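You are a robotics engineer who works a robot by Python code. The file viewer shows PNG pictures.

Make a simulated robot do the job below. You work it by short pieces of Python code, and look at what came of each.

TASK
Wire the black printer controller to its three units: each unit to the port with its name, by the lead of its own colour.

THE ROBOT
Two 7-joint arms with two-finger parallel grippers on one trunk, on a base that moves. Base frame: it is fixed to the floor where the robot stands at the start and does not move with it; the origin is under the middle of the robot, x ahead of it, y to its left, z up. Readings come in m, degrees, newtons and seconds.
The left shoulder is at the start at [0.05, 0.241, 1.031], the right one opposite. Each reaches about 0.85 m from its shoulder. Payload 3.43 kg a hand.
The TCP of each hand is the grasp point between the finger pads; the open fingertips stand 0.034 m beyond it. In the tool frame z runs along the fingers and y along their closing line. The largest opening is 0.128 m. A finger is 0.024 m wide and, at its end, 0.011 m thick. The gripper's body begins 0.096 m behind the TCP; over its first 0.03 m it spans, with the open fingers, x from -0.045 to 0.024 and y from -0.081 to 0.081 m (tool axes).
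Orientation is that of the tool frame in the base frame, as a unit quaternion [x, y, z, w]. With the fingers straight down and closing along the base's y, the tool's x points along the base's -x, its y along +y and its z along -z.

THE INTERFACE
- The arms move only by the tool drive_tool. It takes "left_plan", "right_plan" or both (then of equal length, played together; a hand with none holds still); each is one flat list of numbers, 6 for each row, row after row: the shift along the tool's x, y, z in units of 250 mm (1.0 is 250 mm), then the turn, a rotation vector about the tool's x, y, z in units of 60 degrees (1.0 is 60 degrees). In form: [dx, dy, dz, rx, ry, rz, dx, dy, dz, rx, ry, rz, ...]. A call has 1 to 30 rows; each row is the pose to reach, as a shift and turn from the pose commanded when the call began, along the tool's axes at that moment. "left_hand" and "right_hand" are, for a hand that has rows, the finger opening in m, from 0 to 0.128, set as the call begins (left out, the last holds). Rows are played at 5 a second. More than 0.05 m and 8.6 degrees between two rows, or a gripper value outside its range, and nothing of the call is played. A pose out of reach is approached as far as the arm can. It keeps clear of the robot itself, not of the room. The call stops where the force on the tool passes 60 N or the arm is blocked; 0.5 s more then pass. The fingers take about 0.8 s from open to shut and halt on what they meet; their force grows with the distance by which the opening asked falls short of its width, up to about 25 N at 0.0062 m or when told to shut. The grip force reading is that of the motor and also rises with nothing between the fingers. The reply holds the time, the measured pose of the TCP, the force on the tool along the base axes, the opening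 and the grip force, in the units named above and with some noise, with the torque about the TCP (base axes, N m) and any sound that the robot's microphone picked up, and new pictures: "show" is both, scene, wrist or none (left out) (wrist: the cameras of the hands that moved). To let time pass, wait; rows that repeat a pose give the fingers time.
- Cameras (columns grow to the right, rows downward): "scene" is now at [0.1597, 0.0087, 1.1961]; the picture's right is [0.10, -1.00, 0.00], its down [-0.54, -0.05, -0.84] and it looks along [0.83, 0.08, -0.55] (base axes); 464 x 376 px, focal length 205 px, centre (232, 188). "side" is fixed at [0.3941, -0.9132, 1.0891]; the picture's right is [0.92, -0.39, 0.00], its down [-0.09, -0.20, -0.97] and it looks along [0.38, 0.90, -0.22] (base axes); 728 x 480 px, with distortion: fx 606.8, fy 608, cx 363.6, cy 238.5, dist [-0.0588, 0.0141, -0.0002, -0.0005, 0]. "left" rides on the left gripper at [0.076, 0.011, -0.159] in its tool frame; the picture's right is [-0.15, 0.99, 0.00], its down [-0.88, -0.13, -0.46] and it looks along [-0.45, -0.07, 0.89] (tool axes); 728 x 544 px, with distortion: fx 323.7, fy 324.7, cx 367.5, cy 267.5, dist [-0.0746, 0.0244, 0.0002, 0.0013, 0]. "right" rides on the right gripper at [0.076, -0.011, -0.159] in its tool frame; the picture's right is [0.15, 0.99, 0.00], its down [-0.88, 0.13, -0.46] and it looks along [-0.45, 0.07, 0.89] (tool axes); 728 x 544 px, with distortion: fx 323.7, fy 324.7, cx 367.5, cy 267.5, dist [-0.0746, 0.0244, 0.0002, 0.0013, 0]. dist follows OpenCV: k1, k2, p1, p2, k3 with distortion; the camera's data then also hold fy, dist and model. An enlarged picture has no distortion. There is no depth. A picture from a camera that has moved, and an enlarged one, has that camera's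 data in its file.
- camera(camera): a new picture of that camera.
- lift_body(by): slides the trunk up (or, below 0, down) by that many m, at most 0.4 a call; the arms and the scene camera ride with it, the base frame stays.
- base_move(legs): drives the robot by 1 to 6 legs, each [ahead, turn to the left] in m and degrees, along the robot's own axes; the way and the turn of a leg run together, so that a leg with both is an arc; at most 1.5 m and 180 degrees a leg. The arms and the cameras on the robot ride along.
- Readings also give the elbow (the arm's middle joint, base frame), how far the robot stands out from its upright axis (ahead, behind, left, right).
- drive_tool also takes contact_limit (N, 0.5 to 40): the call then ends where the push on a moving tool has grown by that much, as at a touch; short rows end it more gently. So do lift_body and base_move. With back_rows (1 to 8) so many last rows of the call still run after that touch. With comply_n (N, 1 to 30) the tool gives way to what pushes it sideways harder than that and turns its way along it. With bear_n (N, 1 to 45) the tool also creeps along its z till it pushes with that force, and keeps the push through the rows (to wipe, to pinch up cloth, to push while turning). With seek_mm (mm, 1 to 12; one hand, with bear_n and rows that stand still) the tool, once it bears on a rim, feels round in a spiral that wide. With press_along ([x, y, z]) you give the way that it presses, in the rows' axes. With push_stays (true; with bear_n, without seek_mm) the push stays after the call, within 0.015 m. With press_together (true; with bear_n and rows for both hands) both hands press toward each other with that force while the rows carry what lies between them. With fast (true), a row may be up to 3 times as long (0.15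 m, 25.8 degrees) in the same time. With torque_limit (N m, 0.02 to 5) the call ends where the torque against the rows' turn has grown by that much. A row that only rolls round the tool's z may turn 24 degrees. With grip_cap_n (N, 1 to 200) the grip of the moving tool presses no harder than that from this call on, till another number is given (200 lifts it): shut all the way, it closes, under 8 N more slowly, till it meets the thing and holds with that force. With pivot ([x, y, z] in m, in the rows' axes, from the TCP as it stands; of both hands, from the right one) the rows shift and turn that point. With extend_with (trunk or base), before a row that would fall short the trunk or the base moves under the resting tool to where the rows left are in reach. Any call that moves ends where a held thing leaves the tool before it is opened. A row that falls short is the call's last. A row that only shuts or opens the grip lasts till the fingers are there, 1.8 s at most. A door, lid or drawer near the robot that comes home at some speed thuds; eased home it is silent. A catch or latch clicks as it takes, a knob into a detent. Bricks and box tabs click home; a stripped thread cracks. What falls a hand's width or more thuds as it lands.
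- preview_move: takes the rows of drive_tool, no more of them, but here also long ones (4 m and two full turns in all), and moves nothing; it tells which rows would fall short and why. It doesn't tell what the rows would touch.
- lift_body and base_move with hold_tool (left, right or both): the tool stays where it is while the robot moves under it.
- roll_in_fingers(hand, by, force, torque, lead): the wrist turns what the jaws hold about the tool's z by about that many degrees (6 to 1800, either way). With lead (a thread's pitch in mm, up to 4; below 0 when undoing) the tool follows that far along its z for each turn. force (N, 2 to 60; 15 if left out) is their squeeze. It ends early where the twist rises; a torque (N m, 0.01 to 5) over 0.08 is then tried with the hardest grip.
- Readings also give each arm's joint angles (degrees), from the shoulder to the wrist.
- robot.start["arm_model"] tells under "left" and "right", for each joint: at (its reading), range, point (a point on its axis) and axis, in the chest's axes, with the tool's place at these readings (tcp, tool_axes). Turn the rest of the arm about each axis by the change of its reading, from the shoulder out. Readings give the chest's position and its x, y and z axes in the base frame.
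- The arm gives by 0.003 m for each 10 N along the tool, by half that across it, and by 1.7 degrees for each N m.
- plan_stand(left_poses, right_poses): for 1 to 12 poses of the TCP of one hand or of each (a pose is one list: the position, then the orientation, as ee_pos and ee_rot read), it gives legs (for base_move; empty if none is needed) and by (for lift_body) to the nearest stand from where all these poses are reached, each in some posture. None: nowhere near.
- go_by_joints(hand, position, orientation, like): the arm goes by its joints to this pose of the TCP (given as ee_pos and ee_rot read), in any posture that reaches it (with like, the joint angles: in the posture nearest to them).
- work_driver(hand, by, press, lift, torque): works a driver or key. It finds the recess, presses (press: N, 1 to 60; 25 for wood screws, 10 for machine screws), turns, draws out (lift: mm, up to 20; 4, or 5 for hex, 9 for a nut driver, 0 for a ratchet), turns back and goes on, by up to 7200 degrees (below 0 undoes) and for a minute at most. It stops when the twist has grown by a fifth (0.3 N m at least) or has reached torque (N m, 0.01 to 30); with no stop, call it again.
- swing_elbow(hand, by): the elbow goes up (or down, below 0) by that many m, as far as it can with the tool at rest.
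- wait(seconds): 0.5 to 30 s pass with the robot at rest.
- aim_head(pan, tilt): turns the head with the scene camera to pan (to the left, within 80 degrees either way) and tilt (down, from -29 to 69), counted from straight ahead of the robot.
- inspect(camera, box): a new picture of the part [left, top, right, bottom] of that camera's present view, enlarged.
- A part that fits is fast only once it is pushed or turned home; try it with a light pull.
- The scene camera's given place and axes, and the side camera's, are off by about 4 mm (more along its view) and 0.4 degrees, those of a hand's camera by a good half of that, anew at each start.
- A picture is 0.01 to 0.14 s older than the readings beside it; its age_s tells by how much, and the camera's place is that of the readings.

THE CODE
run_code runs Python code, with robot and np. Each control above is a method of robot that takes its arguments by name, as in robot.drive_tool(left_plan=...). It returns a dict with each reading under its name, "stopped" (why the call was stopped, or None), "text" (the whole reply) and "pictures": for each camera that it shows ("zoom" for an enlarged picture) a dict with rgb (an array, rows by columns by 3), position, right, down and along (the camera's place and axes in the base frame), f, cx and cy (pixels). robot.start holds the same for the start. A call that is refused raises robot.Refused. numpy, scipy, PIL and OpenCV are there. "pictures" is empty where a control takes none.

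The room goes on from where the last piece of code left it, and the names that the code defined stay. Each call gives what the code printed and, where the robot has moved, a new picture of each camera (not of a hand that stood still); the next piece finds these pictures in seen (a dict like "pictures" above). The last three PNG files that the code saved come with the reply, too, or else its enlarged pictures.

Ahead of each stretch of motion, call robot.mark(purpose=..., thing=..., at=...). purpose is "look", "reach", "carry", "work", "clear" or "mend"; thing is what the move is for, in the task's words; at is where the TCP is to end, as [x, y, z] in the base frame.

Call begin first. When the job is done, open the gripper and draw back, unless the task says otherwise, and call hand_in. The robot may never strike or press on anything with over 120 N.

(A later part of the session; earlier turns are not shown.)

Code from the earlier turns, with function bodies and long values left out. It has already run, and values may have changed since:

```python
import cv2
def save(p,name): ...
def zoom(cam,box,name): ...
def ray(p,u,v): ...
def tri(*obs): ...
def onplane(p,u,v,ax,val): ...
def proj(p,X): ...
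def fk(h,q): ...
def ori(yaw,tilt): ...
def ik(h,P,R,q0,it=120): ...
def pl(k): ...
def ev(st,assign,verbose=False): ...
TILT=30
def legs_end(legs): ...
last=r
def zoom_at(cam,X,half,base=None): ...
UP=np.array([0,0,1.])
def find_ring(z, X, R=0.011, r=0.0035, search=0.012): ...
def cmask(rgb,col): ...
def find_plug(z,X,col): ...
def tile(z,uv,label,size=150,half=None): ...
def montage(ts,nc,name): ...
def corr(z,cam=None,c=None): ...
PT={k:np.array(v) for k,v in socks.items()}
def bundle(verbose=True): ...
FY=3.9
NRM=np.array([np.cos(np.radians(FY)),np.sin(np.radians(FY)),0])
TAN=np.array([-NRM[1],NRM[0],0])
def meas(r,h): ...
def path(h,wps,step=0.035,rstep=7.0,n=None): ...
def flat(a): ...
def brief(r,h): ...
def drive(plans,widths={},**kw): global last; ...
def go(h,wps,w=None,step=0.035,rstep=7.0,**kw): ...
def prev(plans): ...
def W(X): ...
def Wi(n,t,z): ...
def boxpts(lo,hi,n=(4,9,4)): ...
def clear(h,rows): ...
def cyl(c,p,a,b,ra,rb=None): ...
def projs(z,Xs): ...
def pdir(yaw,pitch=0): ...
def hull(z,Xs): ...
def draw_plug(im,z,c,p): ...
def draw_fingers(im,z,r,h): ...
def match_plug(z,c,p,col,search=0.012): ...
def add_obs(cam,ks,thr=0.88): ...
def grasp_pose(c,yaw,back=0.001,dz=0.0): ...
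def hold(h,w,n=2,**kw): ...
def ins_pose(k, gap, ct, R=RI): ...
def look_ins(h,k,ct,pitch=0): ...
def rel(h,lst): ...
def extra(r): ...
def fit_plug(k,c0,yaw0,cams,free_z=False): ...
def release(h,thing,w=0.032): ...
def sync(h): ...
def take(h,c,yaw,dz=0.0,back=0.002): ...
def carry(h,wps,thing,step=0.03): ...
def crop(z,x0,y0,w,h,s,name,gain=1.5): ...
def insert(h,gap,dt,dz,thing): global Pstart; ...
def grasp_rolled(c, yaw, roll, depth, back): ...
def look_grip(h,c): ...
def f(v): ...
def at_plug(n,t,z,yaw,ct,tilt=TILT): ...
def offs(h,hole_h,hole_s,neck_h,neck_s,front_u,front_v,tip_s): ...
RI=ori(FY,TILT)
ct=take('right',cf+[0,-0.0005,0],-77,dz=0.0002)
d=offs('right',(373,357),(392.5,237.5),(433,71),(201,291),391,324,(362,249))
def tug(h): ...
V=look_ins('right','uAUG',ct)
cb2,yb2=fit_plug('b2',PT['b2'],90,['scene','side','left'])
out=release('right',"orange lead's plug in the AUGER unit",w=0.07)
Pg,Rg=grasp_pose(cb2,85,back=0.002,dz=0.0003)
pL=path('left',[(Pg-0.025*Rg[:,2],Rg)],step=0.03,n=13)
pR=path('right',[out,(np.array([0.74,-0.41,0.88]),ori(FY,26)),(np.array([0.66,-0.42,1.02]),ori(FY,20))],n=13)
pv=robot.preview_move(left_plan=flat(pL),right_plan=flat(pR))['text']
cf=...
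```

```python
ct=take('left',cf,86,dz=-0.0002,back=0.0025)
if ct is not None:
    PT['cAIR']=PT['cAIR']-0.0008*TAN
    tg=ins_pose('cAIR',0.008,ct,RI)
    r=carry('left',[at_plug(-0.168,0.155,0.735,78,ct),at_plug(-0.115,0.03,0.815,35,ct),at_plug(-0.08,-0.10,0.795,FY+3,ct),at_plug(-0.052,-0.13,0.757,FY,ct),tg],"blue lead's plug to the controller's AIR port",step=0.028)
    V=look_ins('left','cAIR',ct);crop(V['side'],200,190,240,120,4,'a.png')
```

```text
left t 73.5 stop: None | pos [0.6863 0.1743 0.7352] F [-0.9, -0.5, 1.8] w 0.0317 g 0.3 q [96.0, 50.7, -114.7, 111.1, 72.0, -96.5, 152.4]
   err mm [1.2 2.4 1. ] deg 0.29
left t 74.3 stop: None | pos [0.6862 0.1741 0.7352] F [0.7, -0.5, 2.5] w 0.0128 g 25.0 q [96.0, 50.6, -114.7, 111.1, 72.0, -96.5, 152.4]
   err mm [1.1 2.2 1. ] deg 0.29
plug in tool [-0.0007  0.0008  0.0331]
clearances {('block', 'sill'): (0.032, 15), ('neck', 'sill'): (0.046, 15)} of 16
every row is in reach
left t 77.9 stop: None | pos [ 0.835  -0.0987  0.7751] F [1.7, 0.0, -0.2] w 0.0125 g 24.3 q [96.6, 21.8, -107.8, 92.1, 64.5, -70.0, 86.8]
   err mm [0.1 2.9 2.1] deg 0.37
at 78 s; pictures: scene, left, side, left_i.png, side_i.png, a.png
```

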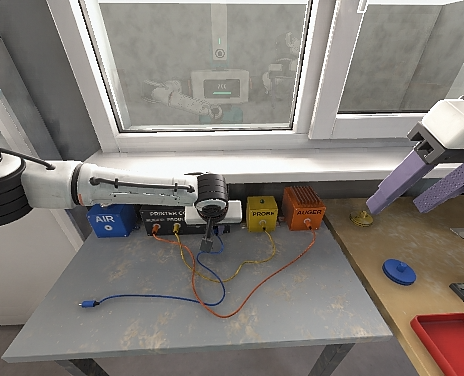

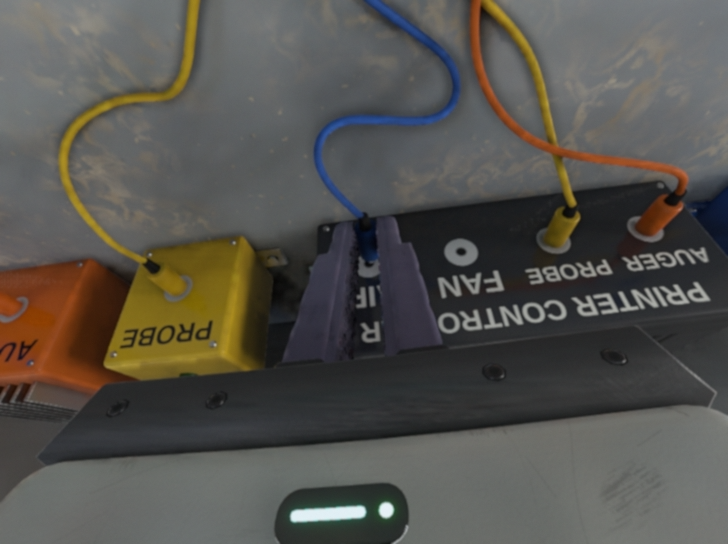

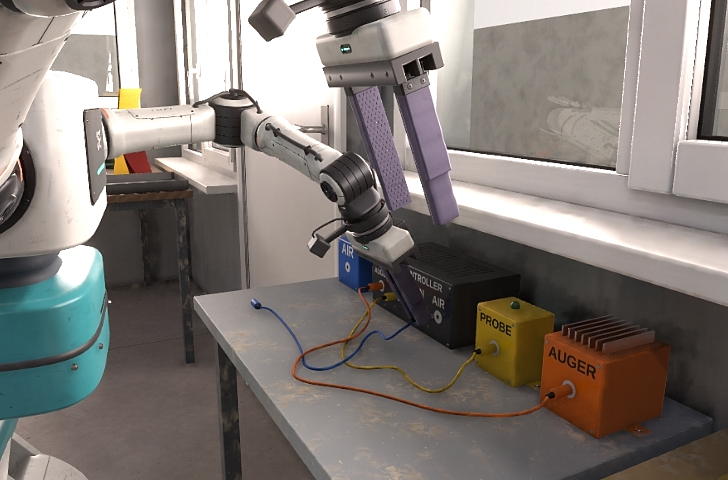

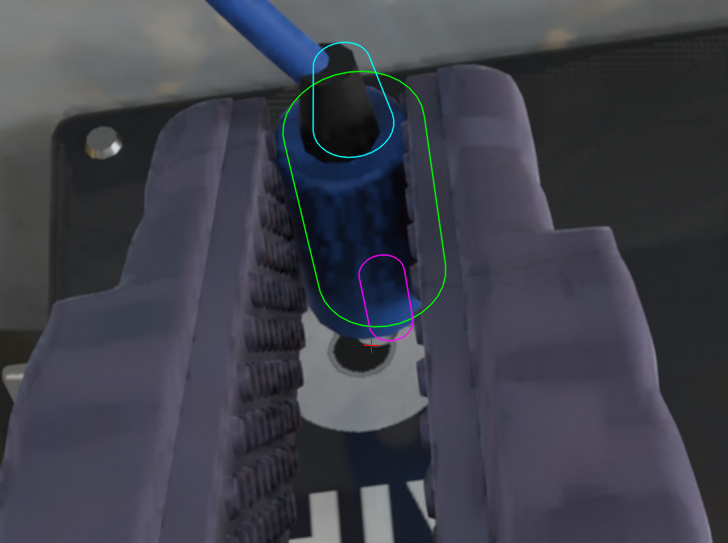

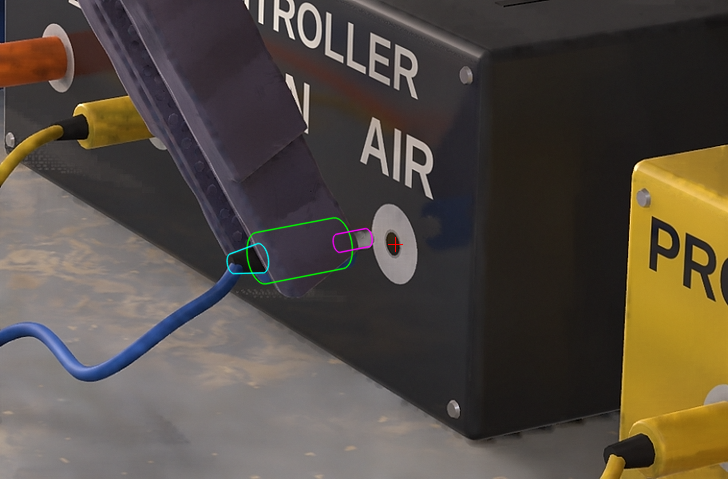

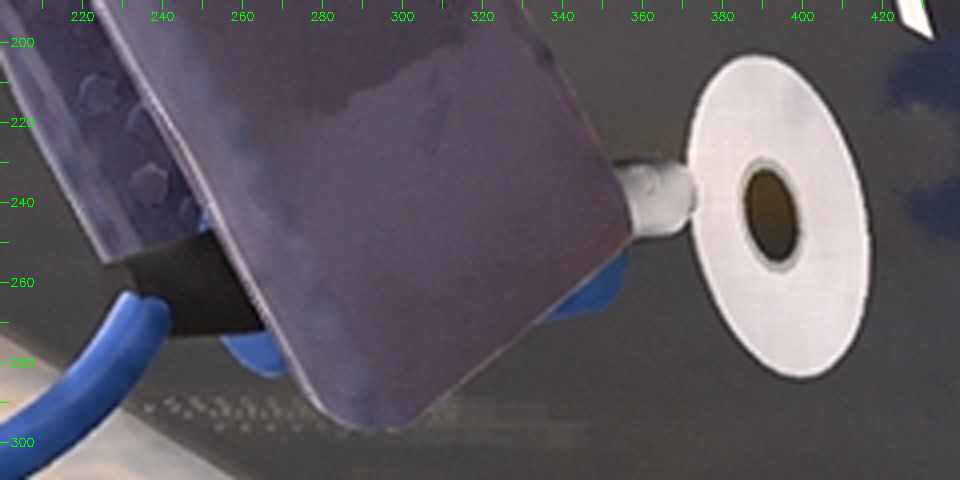

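```python
d=offs('left',(361,348),(392.5,243),(332,65),(232,264),363,339,(370.5,238))
if np.abs(d[1:]).max()<0.0035:
    if insert('left',d[0],d[1]+0.0002,d[2]-0.0002,"blue lead's plug into the controller's AIR port"): tug('left')
V=look_ins('left','cAIR',ct)
cb1,yb1=fit_plug('b1',PT['b1'],90,['scene','side'])
```

```text
hole [-0.0023 -0.1318  0.7458] [np.float64(0.2), np.float64(0.2)] yaw,pitch [2.197  0.9188] res [-0.7  0.3 -2.4  0.6 -1.2 -0.5  2.5 -1.8] hole-tip [ 0.0058 -0.0016 -0.0021]
left t 79.8 stop: None | pos [ 0.8497 -0.1015  0.773 ] F [-11.5, 1.9, 2.3] w 0.0125 g 25.2 q [96.5, 20.0, -108.4, 87.0, 66.9, -68.4, 83.5]
   err mm [-5.5  0.2  2.3] deg 0.62
went [ 0.0145 -0.0038 -0.0021] of 0.01529265279682889 heard snap
left t 80.4 stop: None | pos [ 0.8492 -0.1013  0.7725] F [1.7, -0.5, -1.2] w 0.0125 g 25.3 q [96.5, 20.5, -108.5, 88.3, 65.5, -68.3, 84.7]
   err mm [1.5 0.9 1.8] deg 0.31
tug moved [-0.0005  0.0002 -0.0005] heard None
b1 [0.6471 0.1887 0.7063] yaw 92.5 score 288
at 80 s; pictures: scene, left, side, left_i.png, side_i.png, fit.png
```

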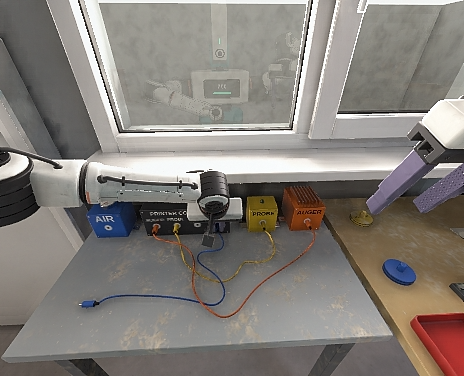

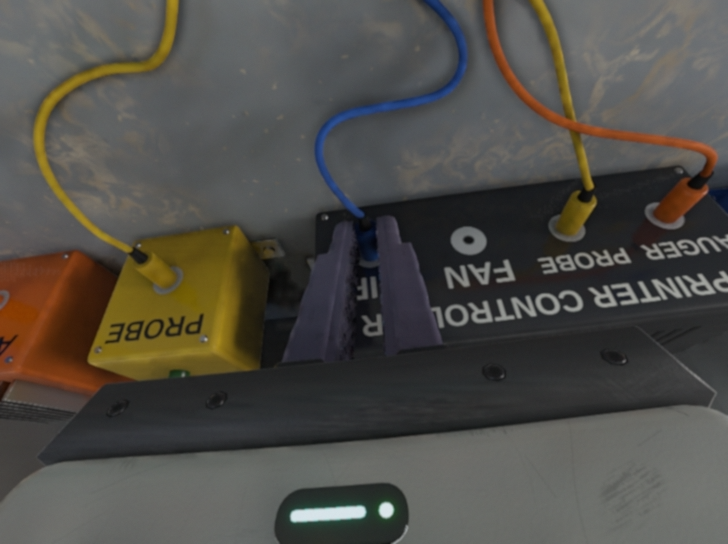

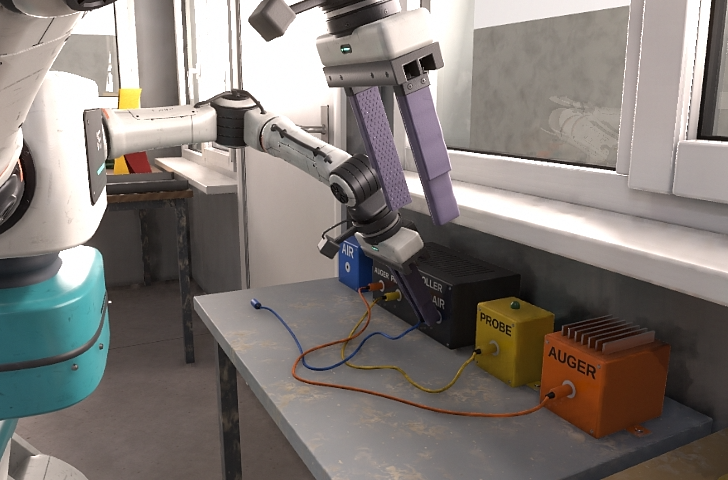

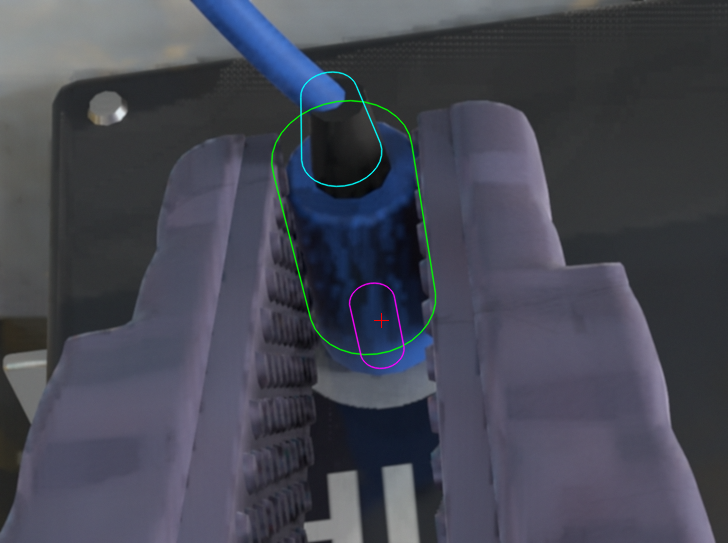

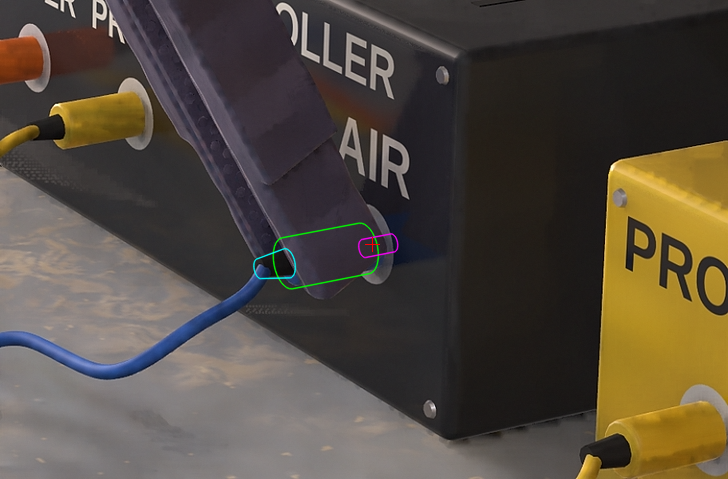

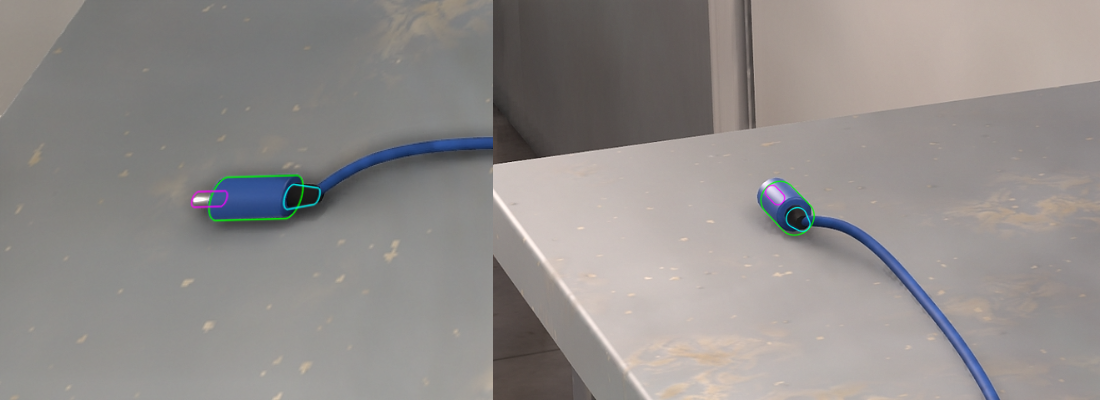

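```python
out=release('left',"blue lead's plug in the AIR port");sync('left')
Pg,Rg=grasp_pose(cb1,86,back=0.0025,dz=0.0003)
pL=path('left',[out,(Wi(-0.16,0.02,0.815),ori(48,TILT)),(Pg-0.025*Rg[:,2],Rg)]);clear('left',pL)
pv=robot.preview_move(left_plan=flat(pL))['text'];print(pv)
if pv.startswith('every'):
    robot.mark(purpose="reach",thing="blue lead's other plug",at=flat(Pg))
    r=drive(dict(left=pL))
    cf,yf=fit_plug('b1',cb1,92,['left','side'],free_z=True)
    save(zoom_at('side',PT['cAIR']-0.015*NRM,0.03),'a.png')
```

```text
left t 81.2 stop: None | pos [ 0.848  -0.1     0.7738] F [-0.1, 1.0, 0.2] w 0.0319 g 0.1 q [96.5, 20.5, -108.6, 88.6, 65.3, -68.4, 84.9]
   err mm [0.3 2.2 3.1] deg 0.31
clearances {('body', 'sill'): (0.049, 0), ('block', 'sill'): (0.028, 0), ('neck', 'sill'): (0.046, 0)} of 16
every row is in reach
left t 84.9 stop: None | pos [0.6432 0.1552 0.7544] F [-0.7, -0.5, -0.2] w 0.0319 g 0.1 q [98.5, 52.1, -114.1, 121.2, 74.9, -100.5, 159.9]
   err mm [-1.6 -1.6 -2. ] deg 0.27
b1 [0.6473 0.1896 0.7058] yaw 93.4 score 207
at 85 s; pictures: scene, left, side, fit.png, a.png
```

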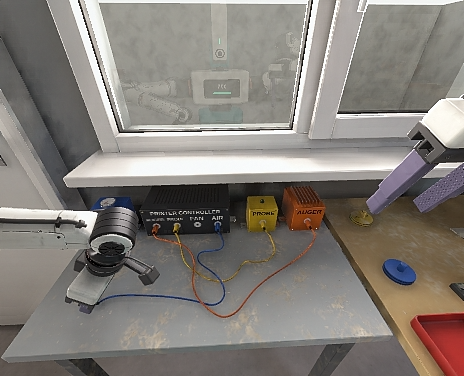

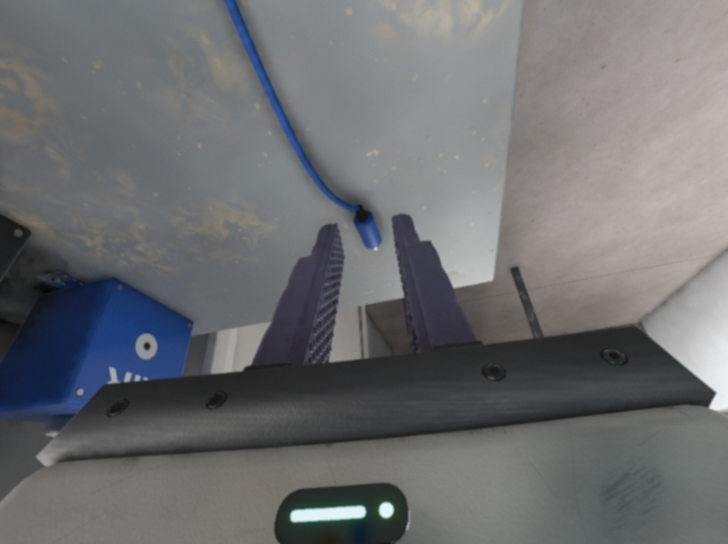

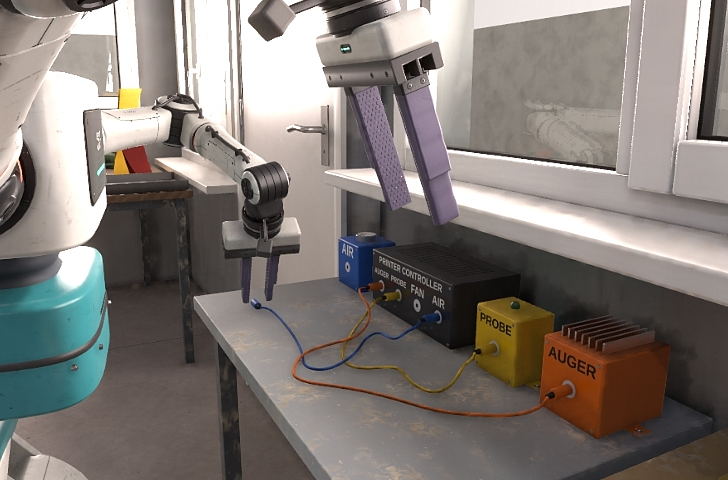

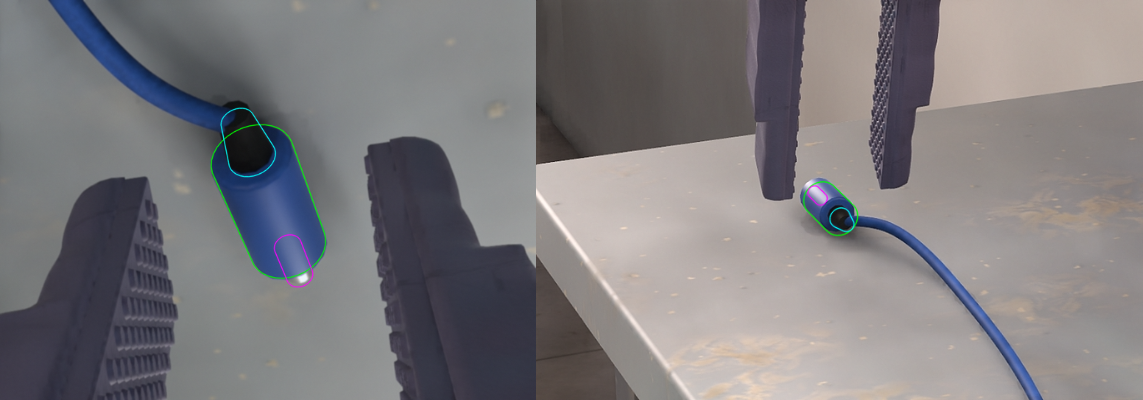

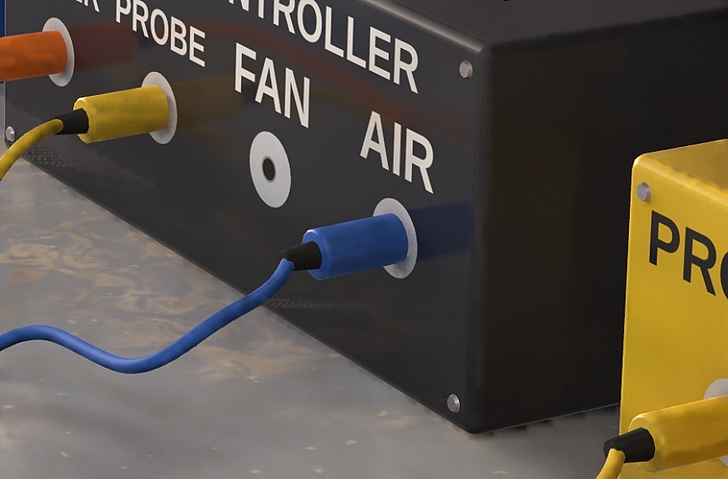

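```python
ct=take('left',cf,87,dz=-0.0006,back=0.003)
if ct is not None:
    PT['uAIR']=PT['uAIR']-0.001*TAN-0.0007*UP
    tg=ins_pose('uAIR',0.009,ct,RI)
    r=carry('left',[at_plug(-0.2,0.175,0.724,78,ct),at_plug(-0.095,0.203,0.743,22,ct),tg],"blue lead's plug to the AIR unit",step=0.025)
    V=look_ins('left','uAIR',ct);crop(V['side'],200,190,240,120,4,'a.png')
```

```text
left t 86.4 stop: None | pos [0.6477 0.1689 0.7352] F [-0.6, -2.2, 3.0] w 0.0319 g 0.3 q [96.2, 53.3, -115.3, 119.2, 72.0, -98.3, 158.8]
   err mm [ 1.4 -0.7  1.4] deg 0.29
left t 87.3 stop: None | pos [0.6478 0.1706 0.735 ] F [-1.7, 0.2, 1.8] w 0.0129 g 24.7 q [96.2, 53.4, -115.3, 119.1, 72.1, -98.3, 158.6]
   err mm [1.5 1.  1.2] deg 0.22
plug in tool [-0.0019  0.0015  0.0347]
clearances {('block', 'sill'): (0.035, 12), ('neck', 'sill'): (0.049, 12)} of 13
every row is in reach
left t 90.4 stop: None | pos [0.8086 0.2389 0.7762] F [0.7, 0.7, 0.5] w 0.0126 g 25.2 q [106.7, 73.8, -119.2, 103.8, 69.3, -53.3, 46.8]
   err mm [0.2 1.2 2.1] deg 0.36
at 90 s; pictures: scene, left, side, left_i.png, side_i.png, a.png
```

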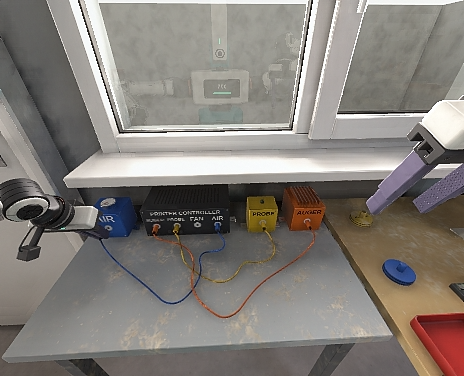

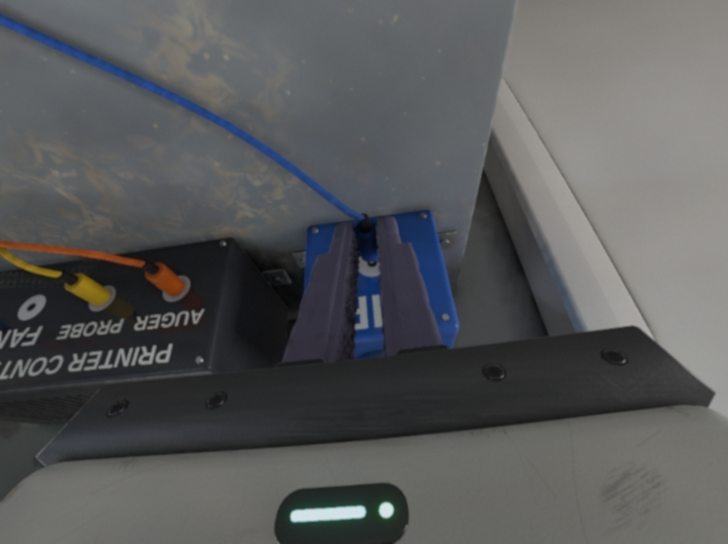

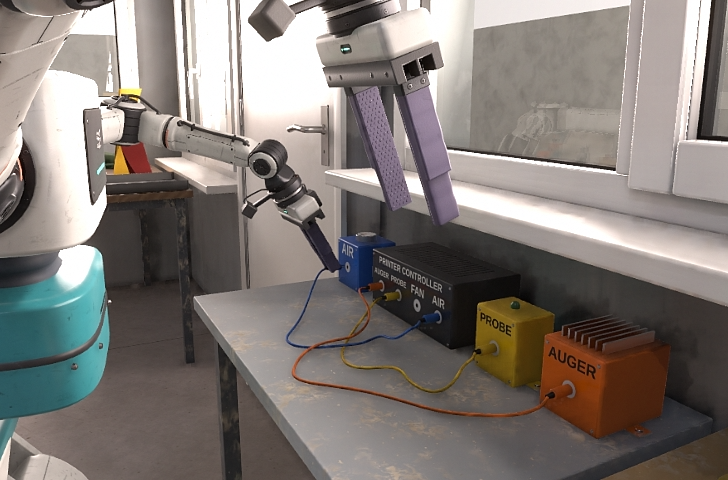

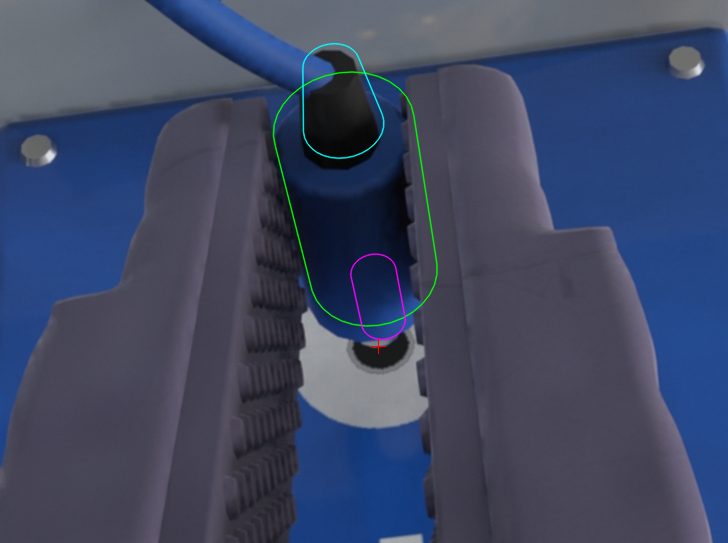

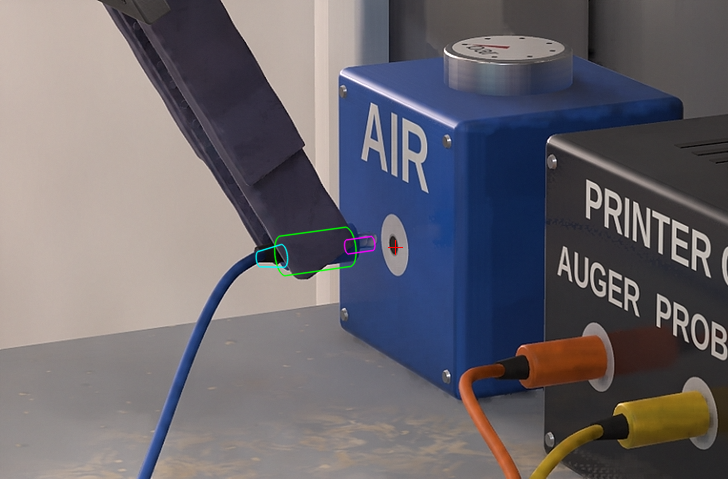

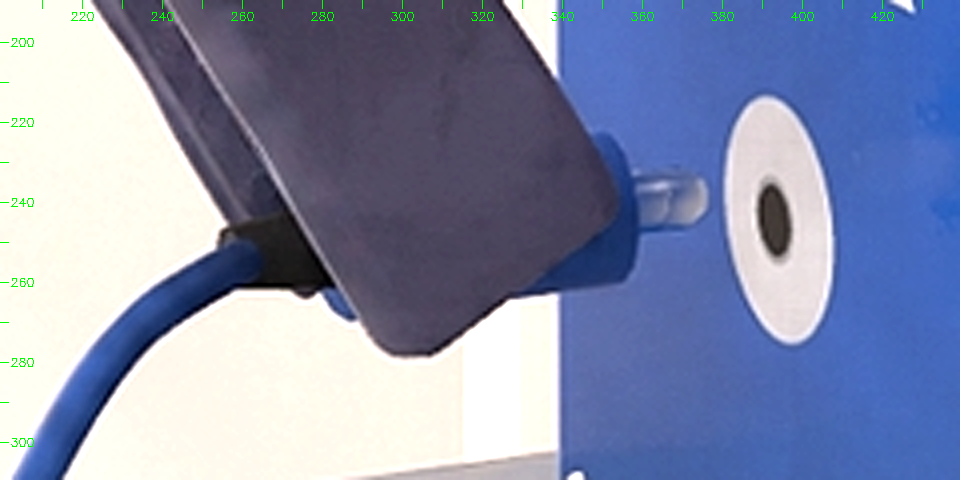

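```python
d=offs('left',(380,345),(393,244.5),(332,72),(258.5,254),363,342,(375,239))
if np.abs(d[1:]).max()<0.004:
    if insert('left',d[0],d[1],d[2]-0.0002,"blue lead's plug into the AIR unit"): tug('left')
V=look_ins('left','uAIR',ct)
```

```text
hole [-0.0019  0.2099  0.7458] [np.float64(0.3), np.float64(0.3)] yaw,pitch [1.8004 0.7983] res [ 0.   0.3 -1.9 -0.3  0.3 -0.3  0.8 -1.8] hole-tip [ 0.0072  0.0007 -0.0034]
left t 92.3 stop: None | pos [0.8264 0.2389 0.772 ] F [-9.3, -1.9, 2.2] w 0.0126 g 25.5 q [105.1, 70.4, -118.5, 98.8, 72.1, -52.2, 44.6]
   err mm [-3.6 -1.   1.5] deg 0.44
went [ 0.0178 -0.0012 -0.0042] of 0.01671621683760261 heard snap
left t 92.9 stop: None | pos [0.826  0.2388 0.7716] F [4.3, -0.3, -2.0] w 0.0126 g 24.9 q [105.0, 71.1, -118.4, 99.9, 70.5, -51.9, 45.7]
   err mm [ 2.6 -0.6  1.1] deg 0.36
tug moved [-0.0004 -0.0001 -0.0004] heard None
at 93 s; pictures: scene, left, side, left_i.png, side_i.png
```

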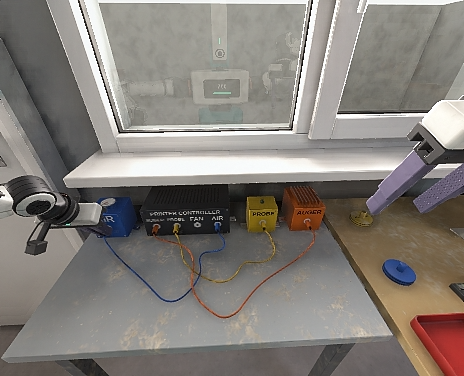

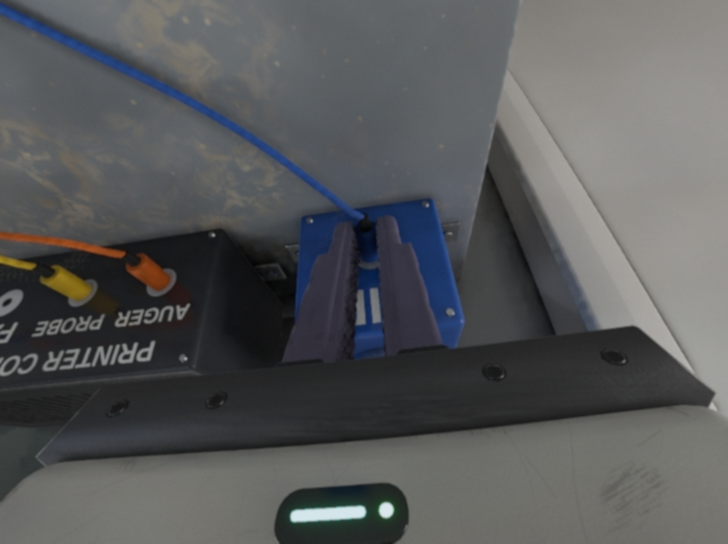

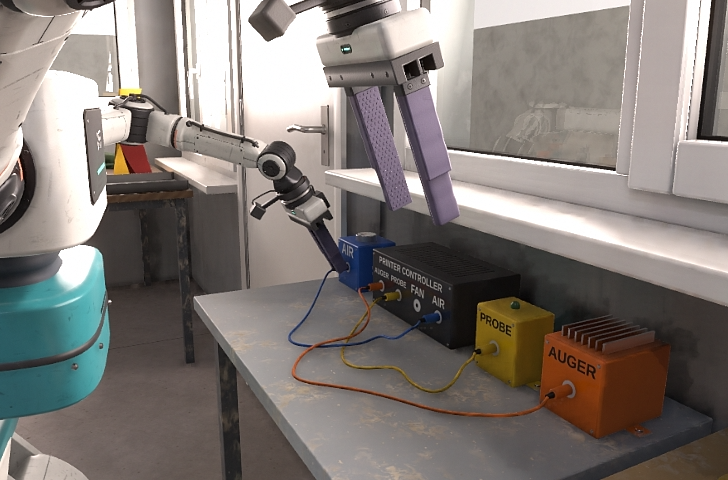

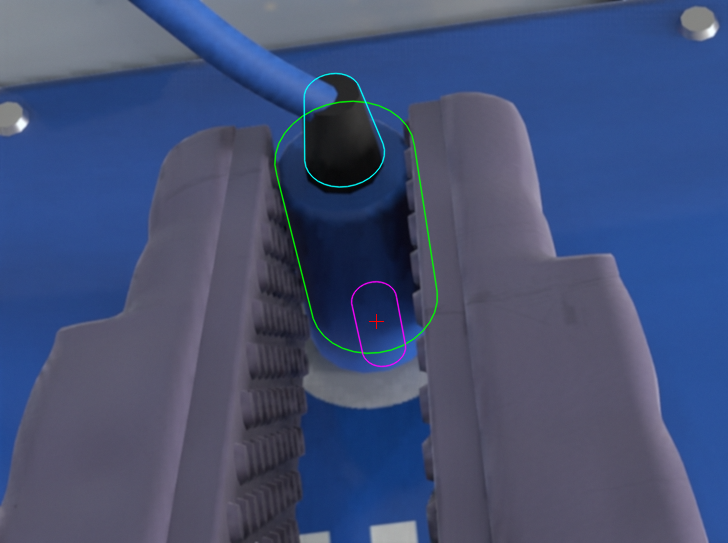

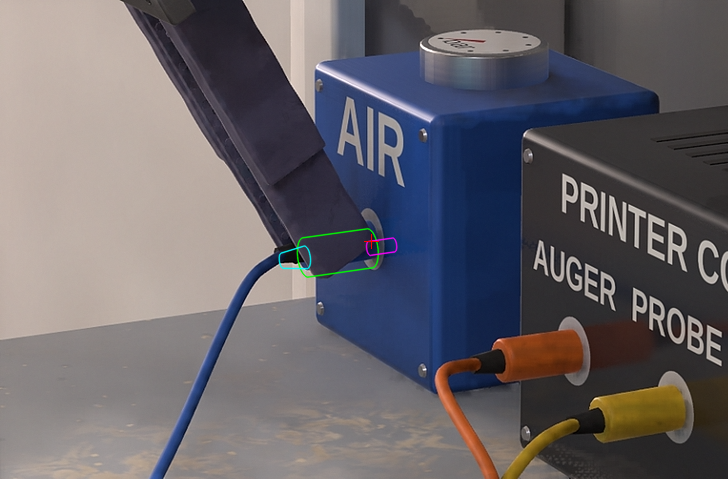

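```python
out=release('left',"blue lead's plug in the AIR unit",w=0.07);sync('left')
end=np.array([0.69,0.22,0.91])
pL=path('left',[out,(end,ori(FY,26))]);clear('left',pL)
robot.mark(purpose="clear",thing="blue lead's plug in the AIR unit",at=flat(end))
r=drive(dict(left=pL))
zoom('side',[318,245,458,337],'f1');zoom('side',[455,305,615,410],'f2');zoom('scene',[80,165,335,335],'f3');
```

```text
left t 94.5 stop: None | pos [0.8259 0.2389 0.7715] F [0.3, -0.3, -0.6] w 0.07 g 0.0 q [104.9, 71.0, -118.3, 99.7, 70.7, -51.8, 45.6]
   err mm [ 2.5 -0.5  1. ] deg 0.36
clearances {('block', 'sill'): (0.03, 0), ('neck', 'sill'): (0.046, 0)} of 7
left t 96.4 stop: None | pos [0.6884 0.2224 0.9102] F [0.7, 0.2, -0.5] w 0.07 g 0.0 q [120.3, 89.0, -101.3, 125.8, 82.9, -86.6, 44.7]
   err mm [-1.6  2.4  0.2] deg 0.38
f1 (479, 728, 3) {'position': array([ 0.3941, -0.9132,  1.0891]), 'right': array([ 0.9188, -0.3947,  0.    ]), 'down': array([-0.0876, -0.204 , -0.975 ]), 'along': array([ 0.3848,  0.8959, -0.222 ]), 'f': 3145.8, 'cx': 236.7, 'cy': -33.2, 'age_s': 0.092}
f2 (479, 728, 3) {'position': array([ 0.3941, -0.9132,  1.0891]), 'right': array([ 0.9188, -0.3947,  0.    ]), 'down': array([-0.0876, -0.204 , -0.975 ]), 'along': array([ 0.3848,  0.8959, -0.222 ]), 'f': 2699.7, 'cx': -407.6, 'cy': -295.2, 'age_s': 0.092}
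f3 (376, 464, 3) {'position': array([ 0.4042, -0.152 ,  1.1952]), 'right': array([ 0.0219, -0.9998,  0.    ]), 'down': array([-0.5456, -0.012 , -0.838 ]), 'along': array([ 0.8378,  0.0184, -0.5457]), 'f': 372.4, 'cx': 276.6, 'cy': 75.2, 'age_s': 0.098}
at 96 s; pictures: scene, left, side, f1.png, f2.png, f3.png
```

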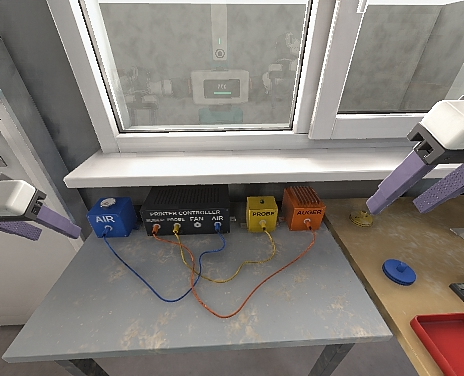

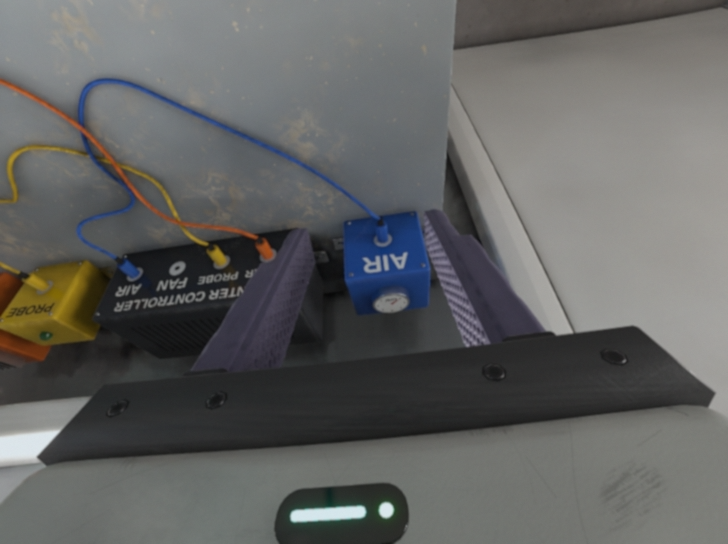

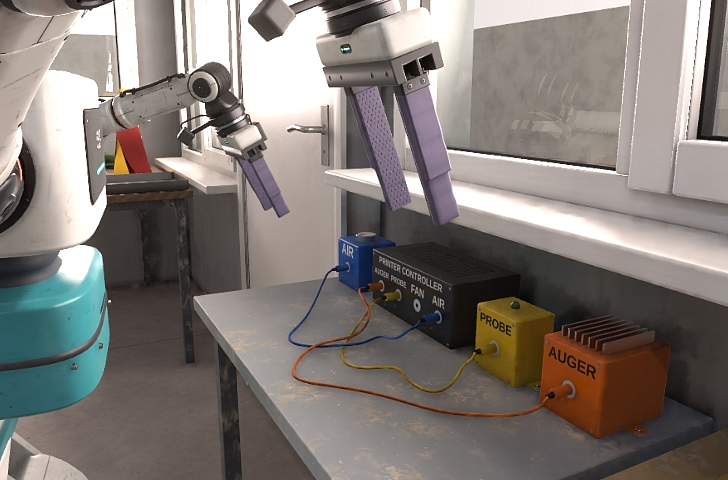

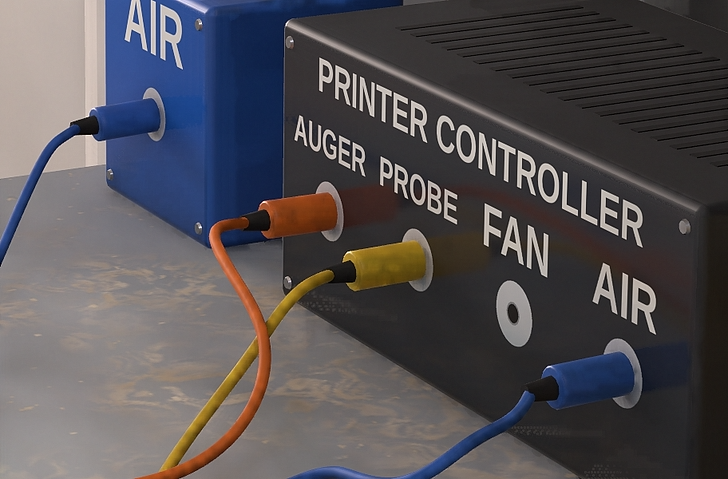

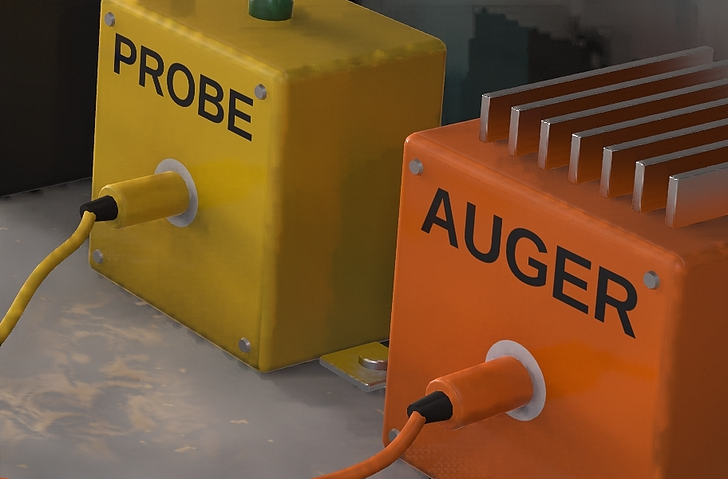

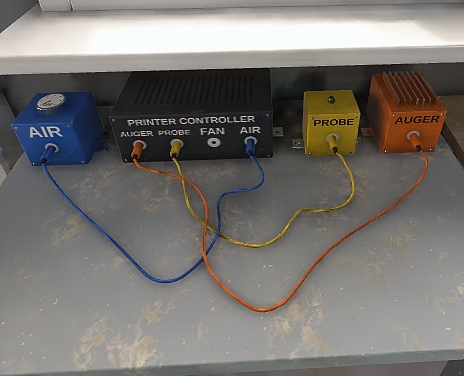

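Request:
hand_in()

```text
Handed in.
```

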